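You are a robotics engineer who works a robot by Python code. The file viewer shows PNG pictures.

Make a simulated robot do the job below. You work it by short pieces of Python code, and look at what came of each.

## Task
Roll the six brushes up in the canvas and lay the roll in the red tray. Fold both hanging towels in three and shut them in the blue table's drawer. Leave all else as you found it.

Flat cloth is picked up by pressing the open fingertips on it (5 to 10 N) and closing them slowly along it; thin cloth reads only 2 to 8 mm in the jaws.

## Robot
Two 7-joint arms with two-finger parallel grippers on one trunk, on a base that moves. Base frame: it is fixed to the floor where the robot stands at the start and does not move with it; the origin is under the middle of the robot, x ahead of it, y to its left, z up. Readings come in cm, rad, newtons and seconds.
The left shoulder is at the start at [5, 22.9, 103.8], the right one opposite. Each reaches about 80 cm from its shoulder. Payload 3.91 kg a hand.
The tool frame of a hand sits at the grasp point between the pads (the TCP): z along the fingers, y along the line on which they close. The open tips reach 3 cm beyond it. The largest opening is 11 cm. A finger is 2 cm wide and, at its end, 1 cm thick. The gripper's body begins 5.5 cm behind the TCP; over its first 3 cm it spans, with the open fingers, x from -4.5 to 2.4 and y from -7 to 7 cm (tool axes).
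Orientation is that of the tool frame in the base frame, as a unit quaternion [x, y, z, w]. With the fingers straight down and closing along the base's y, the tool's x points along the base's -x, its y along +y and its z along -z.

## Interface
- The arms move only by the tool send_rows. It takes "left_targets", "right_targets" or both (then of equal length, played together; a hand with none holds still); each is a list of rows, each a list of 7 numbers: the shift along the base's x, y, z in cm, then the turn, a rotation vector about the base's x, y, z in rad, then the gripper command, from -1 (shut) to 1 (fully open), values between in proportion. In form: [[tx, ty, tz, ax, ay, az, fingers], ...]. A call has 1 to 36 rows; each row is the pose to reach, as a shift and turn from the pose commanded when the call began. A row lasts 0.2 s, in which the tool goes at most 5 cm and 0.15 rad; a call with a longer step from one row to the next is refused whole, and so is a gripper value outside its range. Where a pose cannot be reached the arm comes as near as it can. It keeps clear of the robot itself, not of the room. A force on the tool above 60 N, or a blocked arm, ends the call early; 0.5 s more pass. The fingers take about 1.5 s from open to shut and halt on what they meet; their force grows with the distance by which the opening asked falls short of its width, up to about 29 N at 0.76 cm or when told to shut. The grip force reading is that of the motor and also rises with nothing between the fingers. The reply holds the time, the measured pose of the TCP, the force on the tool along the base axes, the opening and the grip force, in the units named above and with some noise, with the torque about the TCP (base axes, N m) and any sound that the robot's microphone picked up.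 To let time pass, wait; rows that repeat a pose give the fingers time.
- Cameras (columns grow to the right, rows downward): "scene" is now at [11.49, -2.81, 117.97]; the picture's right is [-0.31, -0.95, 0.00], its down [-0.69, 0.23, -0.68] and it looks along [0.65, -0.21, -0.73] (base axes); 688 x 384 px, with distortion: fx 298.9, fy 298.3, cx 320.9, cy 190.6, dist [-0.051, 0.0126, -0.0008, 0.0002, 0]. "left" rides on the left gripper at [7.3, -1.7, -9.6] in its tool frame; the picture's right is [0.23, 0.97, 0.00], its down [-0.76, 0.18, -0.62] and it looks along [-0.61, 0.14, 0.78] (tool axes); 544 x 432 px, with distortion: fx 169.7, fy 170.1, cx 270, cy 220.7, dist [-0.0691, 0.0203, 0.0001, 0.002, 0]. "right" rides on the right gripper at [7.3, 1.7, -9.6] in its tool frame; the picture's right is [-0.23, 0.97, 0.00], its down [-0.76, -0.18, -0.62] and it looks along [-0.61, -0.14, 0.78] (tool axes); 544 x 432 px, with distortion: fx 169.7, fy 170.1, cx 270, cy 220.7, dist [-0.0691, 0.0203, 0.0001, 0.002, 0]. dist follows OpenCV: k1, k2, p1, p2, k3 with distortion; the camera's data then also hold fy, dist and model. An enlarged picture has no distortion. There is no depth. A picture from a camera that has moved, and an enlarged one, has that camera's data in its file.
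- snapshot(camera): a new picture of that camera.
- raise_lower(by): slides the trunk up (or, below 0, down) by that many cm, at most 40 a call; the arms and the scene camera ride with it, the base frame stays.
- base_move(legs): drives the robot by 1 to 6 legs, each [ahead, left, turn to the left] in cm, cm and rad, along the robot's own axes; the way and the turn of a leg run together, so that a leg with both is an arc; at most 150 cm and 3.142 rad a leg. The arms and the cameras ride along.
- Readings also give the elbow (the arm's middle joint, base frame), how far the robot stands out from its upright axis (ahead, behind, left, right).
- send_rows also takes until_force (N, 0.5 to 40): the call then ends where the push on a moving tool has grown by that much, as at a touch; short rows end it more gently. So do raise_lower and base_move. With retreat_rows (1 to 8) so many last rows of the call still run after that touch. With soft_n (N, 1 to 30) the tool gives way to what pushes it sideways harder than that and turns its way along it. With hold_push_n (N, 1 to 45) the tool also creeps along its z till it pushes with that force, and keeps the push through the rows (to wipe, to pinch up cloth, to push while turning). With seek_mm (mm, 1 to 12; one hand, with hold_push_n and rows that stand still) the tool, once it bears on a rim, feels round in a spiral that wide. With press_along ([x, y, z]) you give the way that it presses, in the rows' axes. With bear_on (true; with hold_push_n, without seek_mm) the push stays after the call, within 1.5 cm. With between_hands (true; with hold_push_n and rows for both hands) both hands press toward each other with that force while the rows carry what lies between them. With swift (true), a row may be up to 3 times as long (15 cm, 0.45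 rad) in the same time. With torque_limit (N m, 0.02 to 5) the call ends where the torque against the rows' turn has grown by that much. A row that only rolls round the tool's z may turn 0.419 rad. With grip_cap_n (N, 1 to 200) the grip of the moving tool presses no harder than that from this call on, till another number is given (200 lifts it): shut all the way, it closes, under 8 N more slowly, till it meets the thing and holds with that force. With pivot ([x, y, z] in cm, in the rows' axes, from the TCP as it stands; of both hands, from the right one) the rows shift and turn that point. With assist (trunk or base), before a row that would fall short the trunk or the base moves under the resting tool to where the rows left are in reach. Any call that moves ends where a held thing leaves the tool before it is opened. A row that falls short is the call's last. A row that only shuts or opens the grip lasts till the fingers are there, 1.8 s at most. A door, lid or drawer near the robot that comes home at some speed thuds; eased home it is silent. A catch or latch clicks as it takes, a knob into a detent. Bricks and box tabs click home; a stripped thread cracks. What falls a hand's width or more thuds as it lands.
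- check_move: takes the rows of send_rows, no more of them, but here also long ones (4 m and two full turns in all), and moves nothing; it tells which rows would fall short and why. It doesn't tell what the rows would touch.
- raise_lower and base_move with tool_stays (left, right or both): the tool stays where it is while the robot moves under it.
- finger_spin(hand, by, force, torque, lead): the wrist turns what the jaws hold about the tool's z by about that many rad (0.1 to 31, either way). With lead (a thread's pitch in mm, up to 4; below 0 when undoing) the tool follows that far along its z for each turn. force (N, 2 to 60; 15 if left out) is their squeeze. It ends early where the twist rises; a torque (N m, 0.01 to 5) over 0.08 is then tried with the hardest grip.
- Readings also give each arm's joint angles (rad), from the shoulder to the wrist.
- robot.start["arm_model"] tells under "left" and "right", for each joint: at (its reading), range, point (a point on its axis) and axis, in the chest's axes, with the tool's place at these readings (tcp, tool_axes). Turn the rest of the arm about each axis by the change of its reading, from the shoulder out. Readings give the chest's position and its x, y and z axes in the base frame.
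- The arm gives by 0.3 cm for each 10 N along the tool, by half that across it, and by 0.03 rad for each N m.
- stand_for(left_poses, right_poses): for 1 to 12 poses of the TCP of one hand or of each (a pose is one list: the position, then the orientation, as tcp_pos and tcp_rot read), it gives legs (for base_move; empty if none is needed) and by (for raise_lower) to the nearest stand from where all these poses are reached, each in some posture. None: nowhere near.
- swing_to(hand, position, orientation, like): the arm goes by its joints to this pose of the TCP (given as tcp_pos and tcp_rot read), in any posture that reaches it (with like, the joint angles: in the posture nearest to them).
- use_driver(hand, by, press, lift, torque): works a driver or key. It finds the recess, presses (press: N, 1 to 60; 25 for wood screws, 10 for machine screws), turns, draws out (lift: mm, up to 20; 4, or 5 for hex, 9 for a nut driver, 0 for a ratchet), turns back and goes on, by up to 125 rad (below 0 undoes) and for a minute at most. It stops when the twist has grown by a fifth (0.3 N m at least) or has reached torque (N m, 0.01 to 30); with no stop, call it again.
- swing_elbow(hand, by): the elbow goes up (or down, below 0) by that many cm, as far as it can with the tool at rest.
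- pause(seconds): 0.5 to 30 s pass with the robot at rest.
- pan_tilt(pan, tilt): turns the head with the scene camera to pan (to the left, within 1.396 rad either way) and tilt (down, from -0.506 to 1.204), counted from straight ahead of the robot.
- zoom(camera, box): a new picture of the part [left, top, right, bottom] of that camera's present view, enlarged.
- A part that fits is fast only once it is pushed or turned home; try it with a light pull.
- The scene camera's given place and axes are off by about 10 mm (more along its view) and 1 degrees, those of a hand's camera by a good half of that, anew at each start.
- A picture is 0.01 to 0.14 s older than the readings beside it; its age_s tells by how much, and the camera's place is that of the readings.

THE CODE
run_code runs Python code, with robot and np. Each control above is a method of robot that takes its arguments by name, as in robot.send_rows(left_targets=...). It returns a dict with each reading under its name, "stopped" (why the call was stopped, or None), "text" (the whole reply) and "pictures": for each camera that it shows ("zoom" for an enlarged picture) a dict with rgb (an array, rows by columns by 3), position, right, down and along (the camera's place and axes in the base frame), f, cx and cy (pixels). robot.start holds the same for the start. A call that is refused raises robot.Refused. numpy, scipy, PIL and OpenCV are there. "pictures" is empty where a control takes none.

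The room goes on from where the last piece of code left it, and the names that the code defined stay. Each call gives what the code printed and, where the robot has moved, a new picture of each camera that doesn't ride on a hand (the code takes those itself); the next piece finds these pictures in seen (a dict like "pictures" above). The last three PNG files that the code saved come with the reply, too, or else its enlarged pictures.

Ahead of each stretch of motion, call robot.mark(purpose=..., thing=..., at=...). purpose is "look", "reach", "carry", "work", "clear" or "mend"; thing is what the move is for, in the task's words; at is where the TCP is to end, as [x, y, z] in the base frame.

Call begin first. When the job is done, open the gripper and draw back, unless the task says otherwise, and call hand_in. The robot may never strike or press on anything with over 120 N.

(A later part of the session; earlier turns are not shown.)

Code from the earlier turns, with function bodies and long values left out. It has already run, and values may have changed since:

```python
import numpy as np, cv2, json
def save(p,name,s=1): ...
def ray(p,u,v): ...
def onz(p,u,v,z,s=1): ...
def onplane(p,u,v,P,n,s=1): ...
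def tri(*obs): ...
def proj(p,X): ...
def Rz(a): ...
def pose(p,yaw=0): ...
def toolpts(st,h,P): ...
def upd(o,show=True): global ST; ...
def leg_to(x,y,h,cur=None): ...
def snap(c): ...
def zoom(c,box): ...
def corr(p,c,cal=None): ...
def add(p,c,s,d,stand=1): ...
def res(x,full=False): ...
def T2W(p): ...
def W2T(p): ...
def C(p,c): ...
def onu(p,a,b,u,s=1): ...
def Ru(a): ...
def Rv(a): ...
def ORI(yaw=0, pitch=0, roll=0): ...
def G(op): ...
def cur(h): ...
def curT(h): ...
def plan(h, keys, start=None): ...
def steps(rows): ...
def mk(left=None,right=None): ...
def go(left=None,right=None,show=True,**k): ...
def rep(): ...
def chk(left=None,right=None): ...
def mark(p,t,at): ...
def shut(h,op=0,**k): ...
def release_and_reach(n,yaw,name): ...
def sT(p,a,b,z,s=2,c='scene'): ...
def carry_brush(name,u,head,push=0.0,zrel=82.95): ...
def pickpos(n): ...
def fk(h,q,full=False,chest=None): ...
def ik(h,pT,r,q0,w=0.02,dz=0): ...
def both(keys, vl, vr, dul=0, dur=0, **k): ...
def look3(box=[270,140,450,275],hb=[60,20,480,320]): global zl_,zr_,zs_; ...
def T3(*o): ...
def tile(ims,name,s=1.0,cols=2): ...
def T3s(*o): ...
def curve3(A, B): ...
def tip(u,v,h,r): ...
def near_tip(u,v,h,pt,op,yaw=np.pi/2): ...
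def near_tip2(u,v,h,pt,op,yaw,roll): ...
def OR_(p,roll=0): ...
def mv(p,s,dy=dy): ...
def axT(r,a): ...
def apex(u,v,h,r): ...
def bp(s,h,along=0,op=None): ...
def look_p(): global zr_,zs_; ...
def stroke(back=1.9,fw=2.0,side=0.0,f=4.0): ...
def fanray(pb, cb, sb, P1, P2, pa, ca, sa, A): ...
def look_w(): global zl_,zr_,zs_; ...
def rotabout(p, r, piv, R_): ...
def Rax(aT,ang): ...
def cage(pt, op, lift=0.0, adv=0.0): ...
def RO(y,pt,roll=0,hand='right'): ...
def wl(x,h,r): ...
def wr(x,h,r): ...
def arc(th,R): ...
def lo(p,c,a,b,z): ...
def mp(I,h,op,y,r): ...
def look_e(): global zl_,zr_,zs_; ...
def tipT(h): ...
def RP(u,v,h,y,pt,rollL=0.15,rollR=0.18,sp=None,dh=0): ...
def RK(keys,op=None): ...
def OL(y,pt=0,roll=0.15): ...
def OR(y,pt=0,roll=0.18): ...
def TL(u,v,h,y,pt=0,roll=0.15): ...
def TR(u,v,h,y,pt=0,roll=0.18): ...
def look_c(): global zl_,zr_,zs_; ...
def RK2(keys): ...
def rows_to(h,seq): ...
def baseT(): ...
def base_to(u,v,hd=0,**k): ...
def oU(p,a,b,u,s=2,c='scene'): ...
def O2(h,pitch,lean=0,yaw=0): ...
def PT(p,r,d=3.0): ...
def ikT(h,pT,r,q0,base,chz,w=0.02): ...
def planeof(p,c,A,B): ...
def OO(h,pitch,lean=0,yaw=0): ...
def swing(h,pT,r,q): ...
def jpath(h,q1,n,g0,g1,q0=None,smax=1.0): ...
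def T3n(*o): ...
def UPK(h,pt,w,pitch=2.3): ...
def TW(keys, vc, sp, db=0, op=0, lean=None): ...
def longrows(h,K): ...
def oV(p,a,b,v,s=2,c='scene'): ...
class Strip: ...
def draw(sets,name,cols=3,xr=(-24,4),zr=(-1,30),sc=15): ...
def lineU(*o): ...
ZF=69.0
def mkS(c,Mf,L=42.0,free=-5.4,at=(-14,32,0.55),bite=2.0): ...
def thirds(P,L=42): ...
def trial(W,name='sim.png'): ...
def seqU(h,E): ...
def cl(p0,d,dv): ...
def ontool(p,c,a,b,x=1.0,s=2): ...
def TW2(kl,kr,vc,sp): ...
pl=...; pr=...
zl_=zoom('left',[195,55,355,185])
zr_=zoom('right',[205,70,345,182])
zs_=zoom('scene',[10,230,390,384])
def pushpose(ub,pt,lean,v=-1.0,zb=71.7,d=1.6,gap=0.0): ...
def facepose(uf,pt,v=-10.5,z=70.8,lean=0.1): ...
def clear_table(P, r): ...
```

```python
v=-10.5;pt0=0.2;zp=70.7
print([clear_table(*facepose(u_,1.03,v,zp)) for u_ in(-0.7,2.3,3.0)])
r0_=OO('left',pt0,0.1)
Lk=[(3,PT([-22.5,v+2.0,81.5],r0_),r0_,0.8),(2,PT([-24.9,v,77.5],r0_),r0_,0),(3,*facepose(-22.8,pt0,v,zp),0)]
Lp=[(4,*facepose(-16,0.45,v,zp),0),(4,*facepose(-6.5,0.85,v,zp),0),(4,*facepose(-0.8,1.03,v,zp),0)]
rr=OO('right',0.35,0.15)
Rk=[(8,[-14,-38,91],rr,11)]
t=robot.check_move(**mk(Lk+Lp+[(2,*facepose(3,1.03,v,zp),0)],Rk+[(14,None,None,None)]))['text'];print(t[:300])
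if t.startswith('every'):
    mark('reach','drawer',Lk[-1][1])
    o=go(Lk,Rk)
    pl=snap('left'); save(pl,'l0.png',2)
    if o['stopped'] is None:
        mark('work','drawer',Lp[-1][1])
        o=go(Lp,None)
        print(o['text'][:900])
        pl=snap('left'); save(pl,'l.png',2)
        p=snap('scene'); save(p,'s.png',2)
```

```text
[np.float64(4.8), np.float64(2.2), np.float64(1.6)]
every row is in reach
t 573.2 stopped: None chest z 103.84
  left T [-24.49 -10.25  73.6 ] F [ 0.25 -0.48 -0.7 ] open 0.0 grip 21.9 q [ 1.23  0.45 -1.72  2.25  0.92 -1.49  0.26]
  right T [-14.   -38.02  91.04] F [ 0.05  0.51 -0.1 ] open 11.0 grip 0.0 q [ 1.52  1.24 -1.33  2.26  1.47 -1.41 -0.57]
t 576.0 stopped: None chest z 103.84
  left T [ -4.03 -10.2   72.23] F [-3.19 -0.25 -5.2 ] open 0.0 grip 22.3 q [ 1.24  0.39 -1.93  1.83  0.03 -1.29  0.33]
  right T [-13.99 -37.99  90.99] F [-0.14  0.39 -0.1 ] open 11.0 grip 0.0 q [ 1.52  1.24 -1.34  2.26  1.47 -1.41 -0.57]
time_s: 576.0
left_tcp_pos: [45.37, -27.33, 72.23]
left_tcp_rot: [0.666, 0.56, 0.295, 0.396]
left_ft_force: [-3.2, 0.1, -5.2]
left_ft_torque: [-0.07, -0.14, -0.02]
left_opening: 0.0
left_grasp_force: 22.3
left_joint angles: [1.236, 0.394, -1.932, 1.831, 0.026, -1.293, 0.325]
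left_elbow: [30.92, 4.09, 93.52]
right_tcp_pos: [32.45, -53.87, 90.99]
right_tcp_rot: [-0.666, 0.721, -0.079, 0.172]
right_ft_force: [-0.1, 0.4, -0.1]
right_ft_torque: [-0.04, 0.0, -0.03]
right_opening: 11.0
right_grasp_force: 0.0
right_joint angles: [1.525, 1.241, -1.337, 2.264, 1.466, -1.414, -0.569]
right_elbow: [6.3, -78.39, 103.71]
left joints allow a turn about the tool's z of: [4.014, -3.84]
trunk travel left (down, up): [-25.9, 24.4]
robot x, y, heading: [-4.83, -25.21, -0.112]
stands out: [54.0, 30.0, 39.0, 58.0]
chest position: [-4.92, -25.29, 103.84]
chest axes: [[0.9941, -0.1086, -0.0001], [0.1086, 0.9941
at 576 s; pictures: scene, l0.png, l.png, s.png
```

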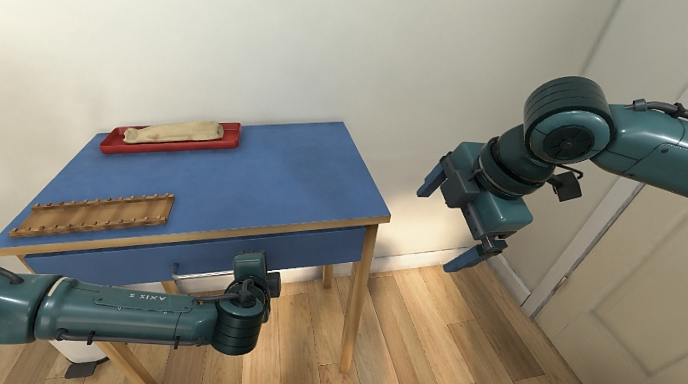

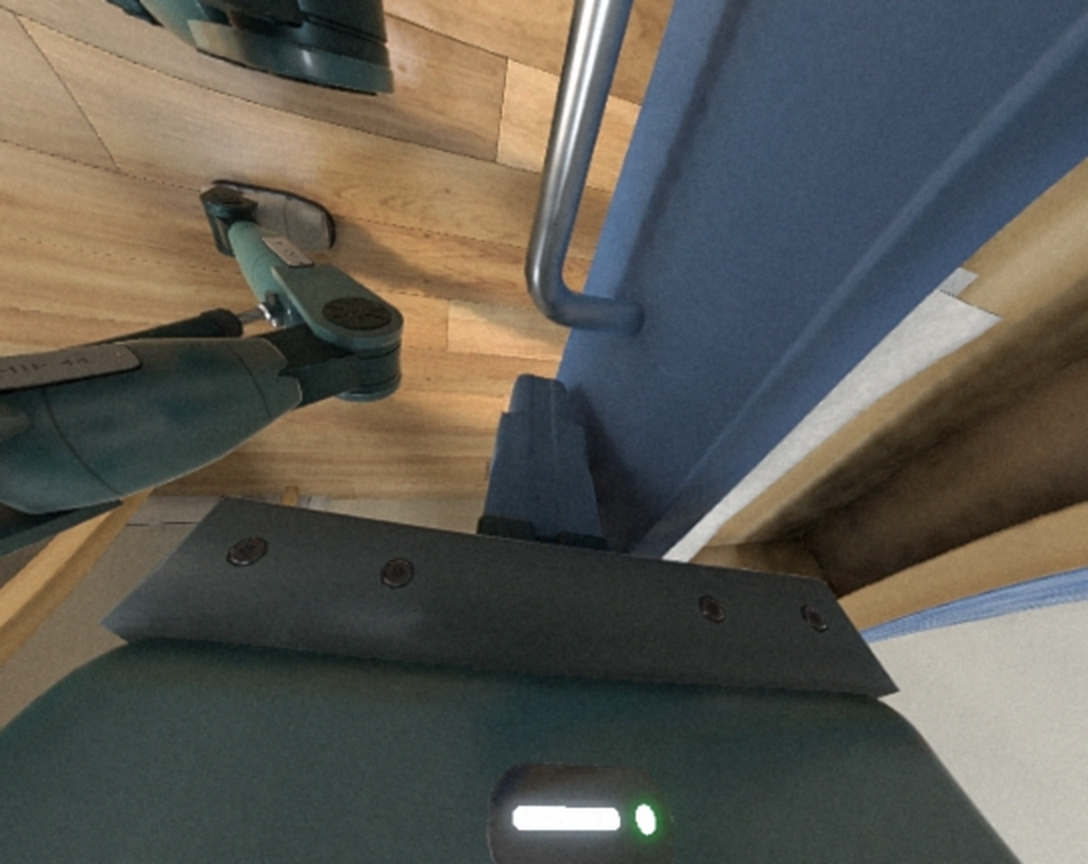

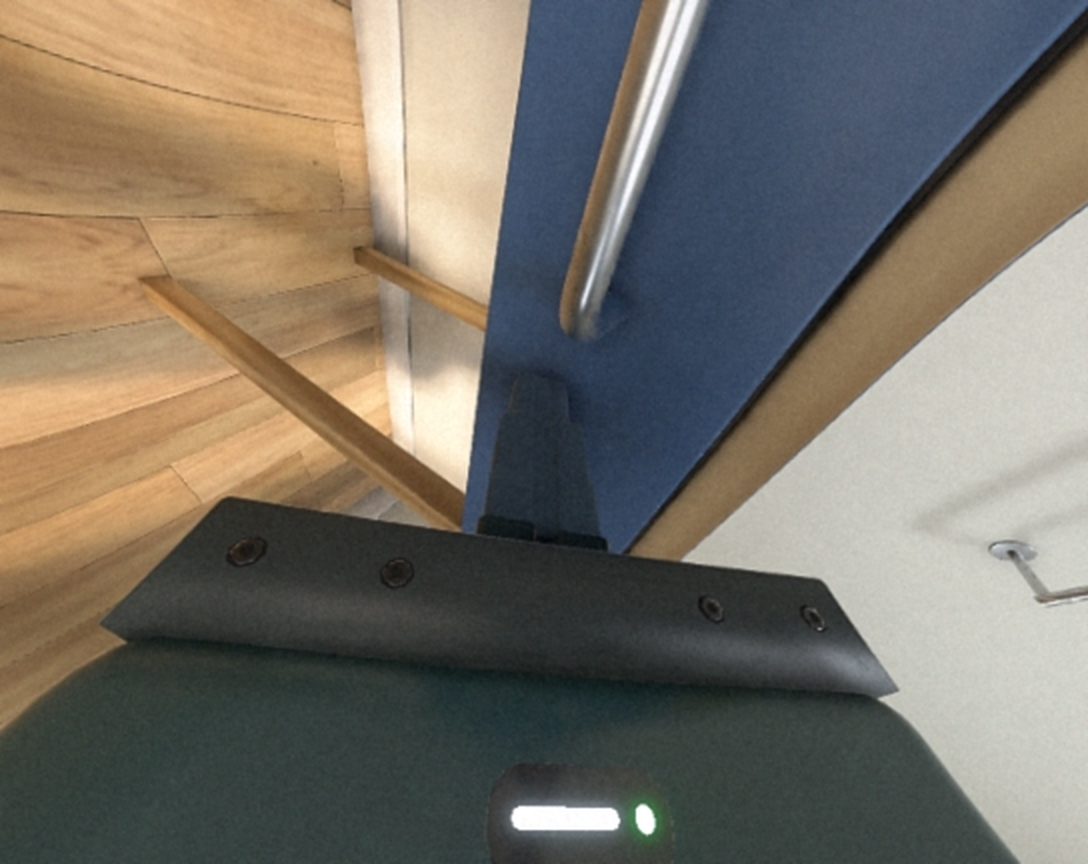

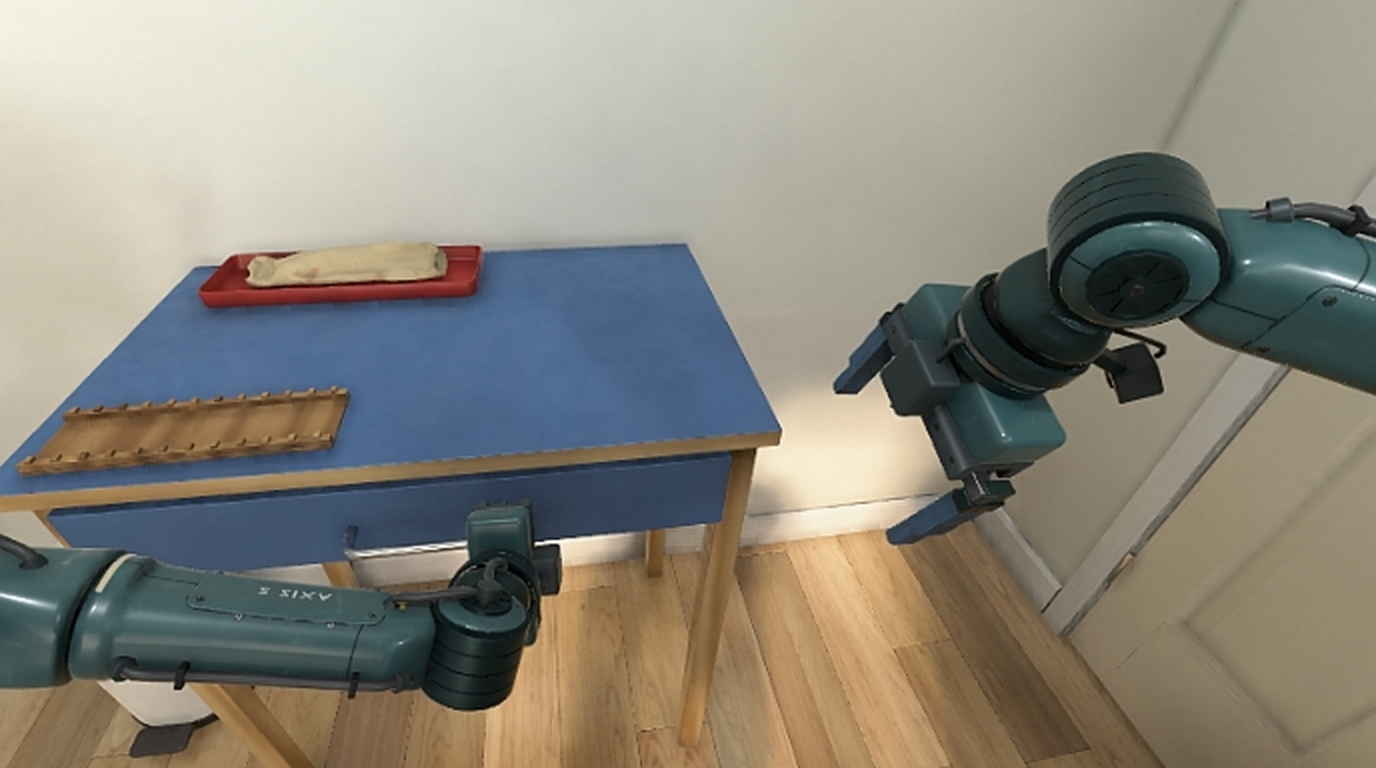

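```python
Pe,re_=facepose(3.2,1.03,v,zp)
Lp=[(10,Pe,re_,0)]
t=robot.check_move(**mk(Lp,None))['text'];print(t[:200])
mark('work','drawer',facepose(2.2,1.03,v,zp)[0])
o=go(Lp,None,until_force=7)
print(tipT('left'), 'face at',tipT('left')[0]+1.15*np.cos(1.03))
print([l for l in o['text'].split('\n') if any(w in l.lower() for w in('sound','stop','click','thud','heard','force'))])
pl=snap('left'); save(pl,'l.png',2)
p=snap('scene'); save(p,'s.png',2)
```

```text
every row is in reach
t 578.3 stopped: stopped in row 8 (left hand): the force on the tool changed by as much as was asked; the commanded pose now lies on the row's line, as far along as the tool got chest z 103.84
  left T [ -1.18 -10.21  72.25] F [-2.13  0.17 -2.2 ] open 0.0 grip 23.0 q [ 1.24  0.38 -1.9   1.74  0.05 -1.22  0.3 ]
  right T [-14.   -37.99  91.  ] F [ 0.19  0.12 -0.2 ] open 11.0 grip 0.2 q [ 1.52  1.24 -1.34  2.26  1.47 -1.41 -0.57]
[  1.39 -10.5   70.73] face at 1.9859490756376732
['left_ft_force: [-2.1, 0.4, -2.2]', 'left_grasp_force: 23.0', 'right_ft_force: [0.2, 0.1, -0.2]', 'right_grasp_force: 0.2', 'heard: thud', "stopped in row 8 (left hand): the force on the tool changed by as much as was asked; the commanded pose now lies on the row's line, as far along as the tool got"]
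at 578 s; pictures: scene, l.png, s.png
```

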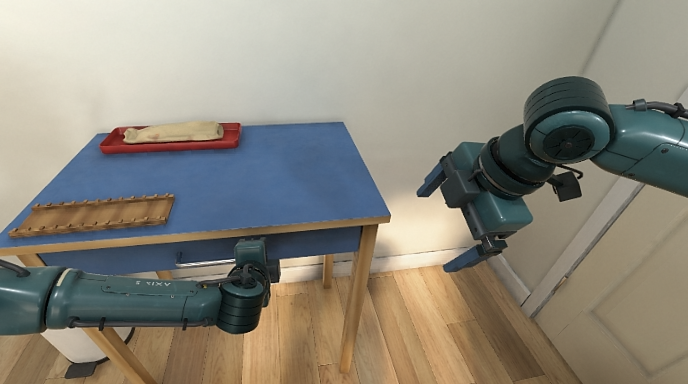

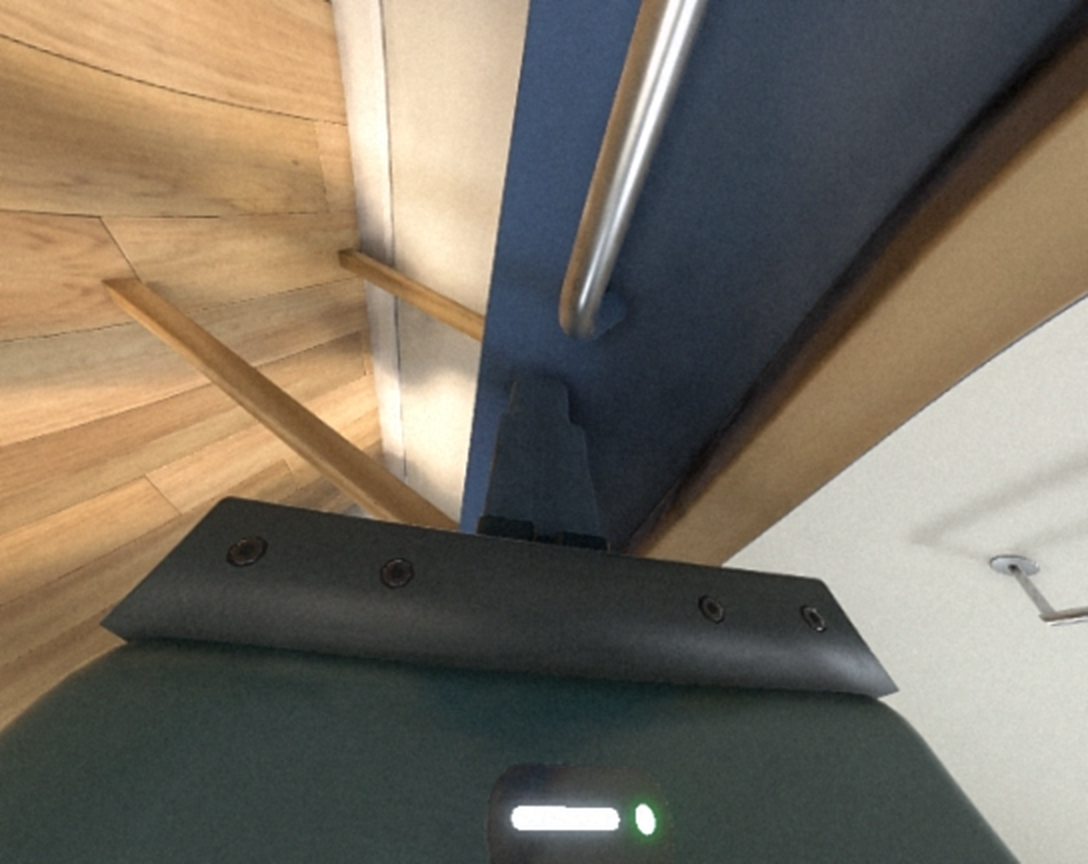

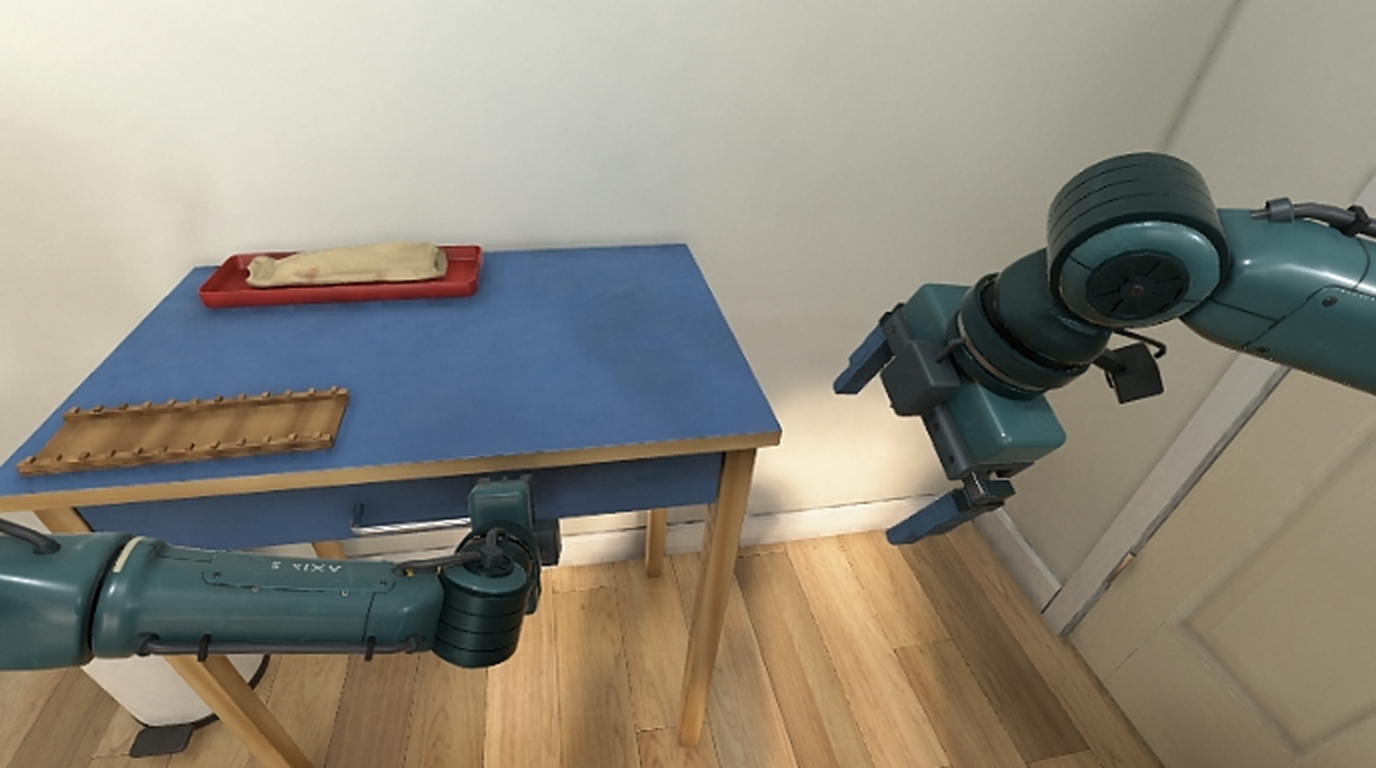

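```python
Lk=[(3,[-8,-9.5,73.5],OO('left',0.9,0.1),1.5),(6,[-17,4,82],OO('left',0.4,0.15),11)]
t=robot.check_move(**mk(Lk,None))['text'];print(t[:300])
if t.startswith('every'):
    mark('clear','drawer',Lk[-1][1])
    o=go(Lk,None)
    print([l for l in o['text'].split('\n') if 'heard' in l])
    pl=snap('left'); save(pl,'l.png',2)
    p=snap('scene'); save(p,'s.png',2)
    zs_=zoom('scene',[90,100,255,175]); save(zs_,'zs.png',2)
```

```text
every row is in reach
t 580.6 stopped: None chest z 103.78
  left T [-16.99   4.03  82.05] F [ 0.34 -0.36 -1.1 ] open 10.96 grip 0.1 q [ 1.56  1.07 -1.75  2.41  1.06 -1.23 -0.16]
  right T [-14. -38.  91.] F [ 0.08  0.21 -0.2 ] open 11.0 grip 0.1 q [ 1.52  1.24 -1.33  2.26  1.47 -1.42 -0.57]
[]
at 581 s; pictures: scene, l.png, s.png, zs.png
```

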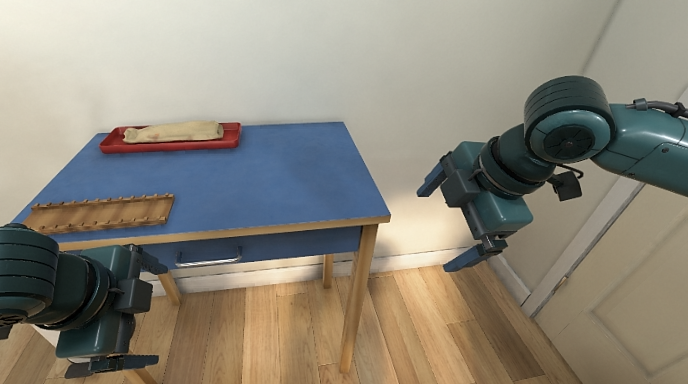

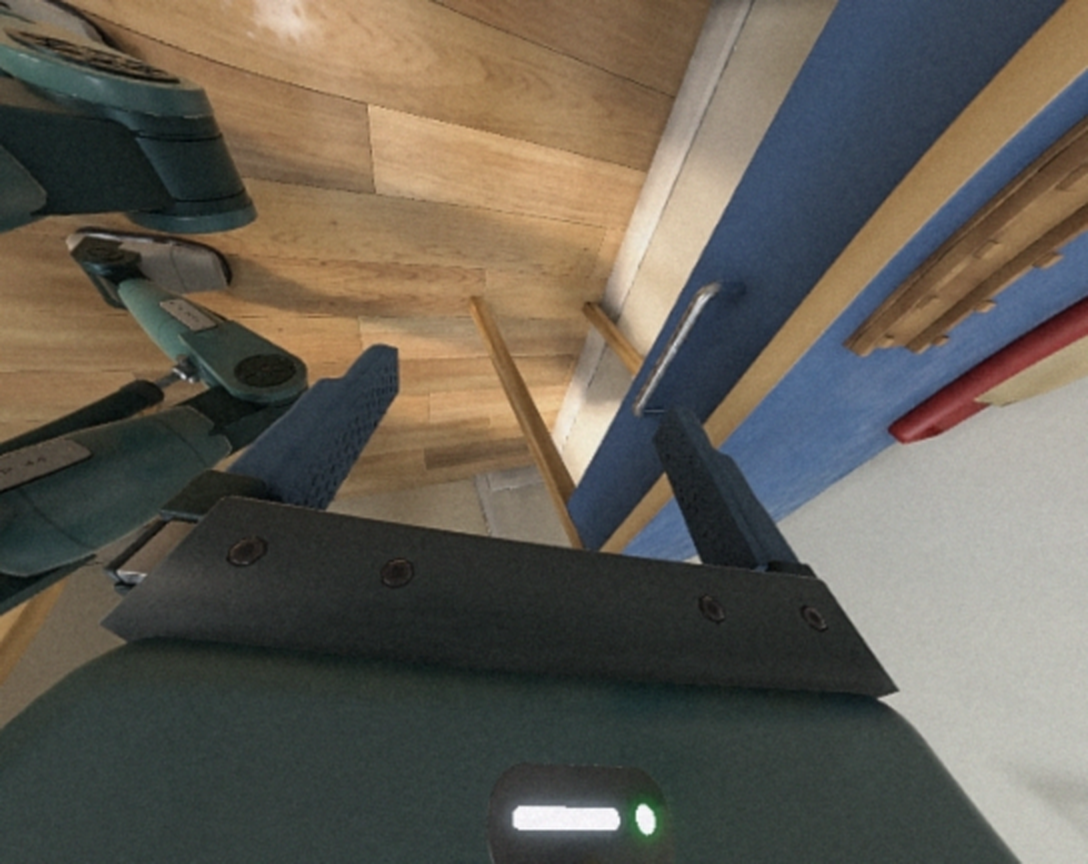

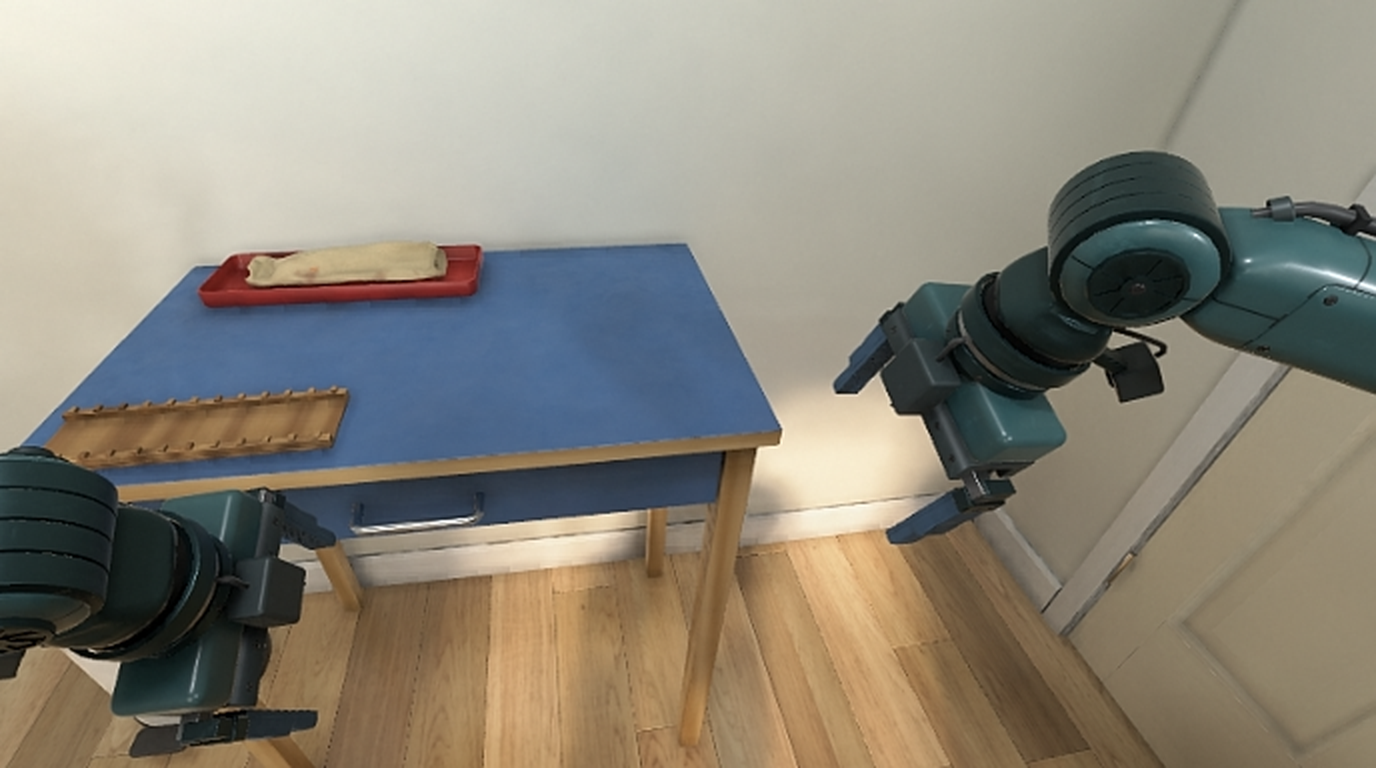

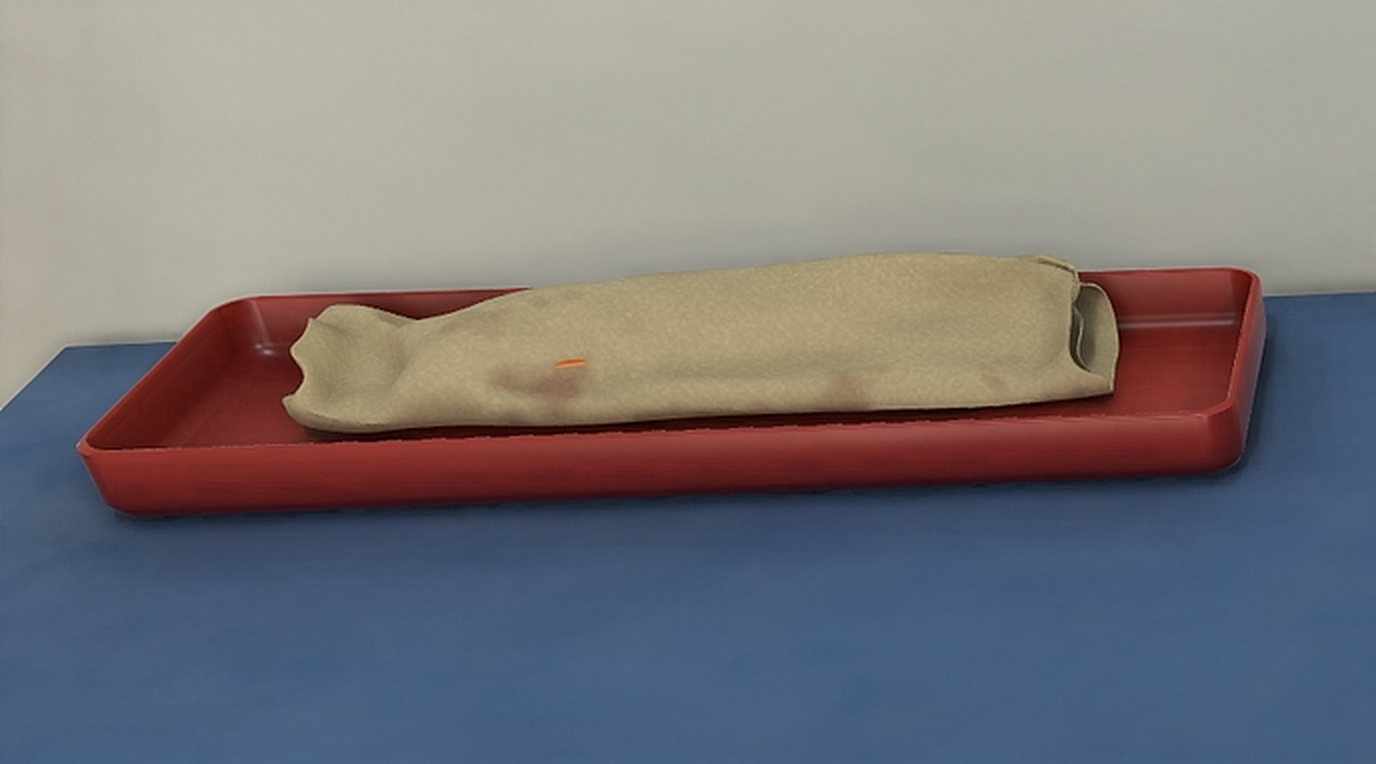

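```python
print('left post at face',T3n((pl,'left',738,289),(p,'scene',358,506)))
print('bar',sT(p,415,526,71.7).round(1),sT(pl,672,345,71.7,c='left').round(1))
print('front lower edge',sT(p,600,513,67.3).round(1),sT(p,718,501,67.3).round(1))
save(robot.start['pictures']['scene'],'s0.png',2)
zs_=zoom('scene',[140,205,400,300]); save(zs_,'zs.png',2)
```

```text
left post at face (array([ 1.41,  5.85, 72.54]), [0.22, 0.22])
bar [-0.9  0.2 71.7] [-1.1  0.7 71.7]
front lower edge [  2.2 -18.4  67.3] [  2.2 -31.8  67.3]
at 581 s; pictures: s0.png, zs.png
```

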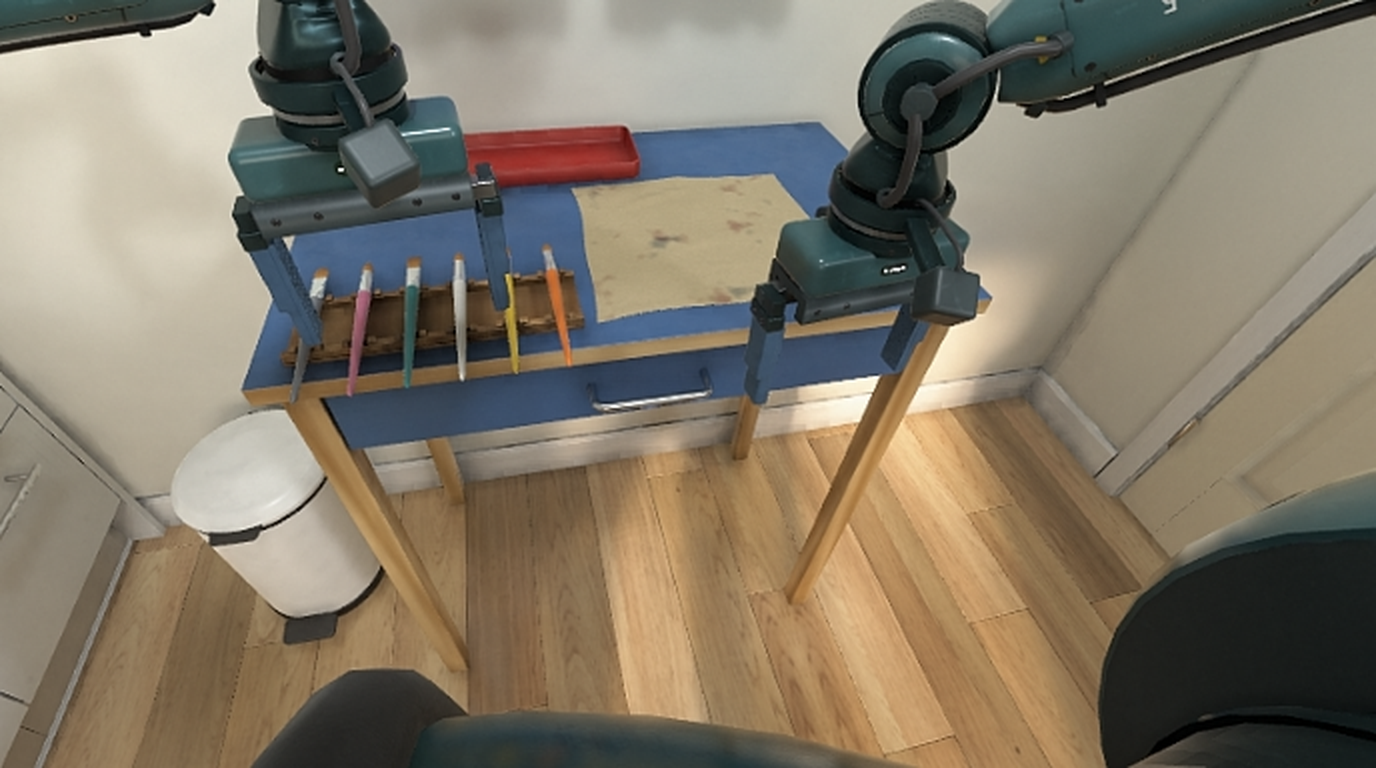

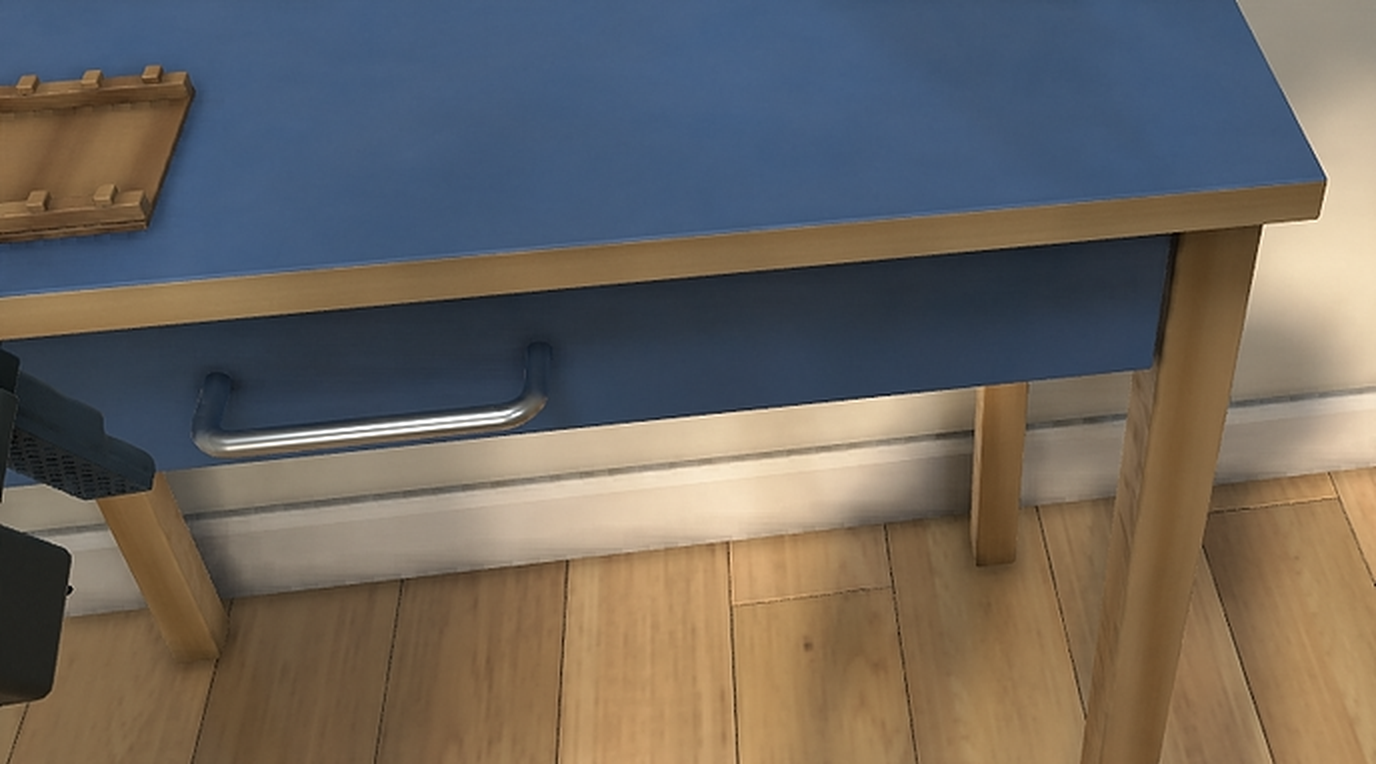

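Request:
hand_in()

```text
Handed in.
```

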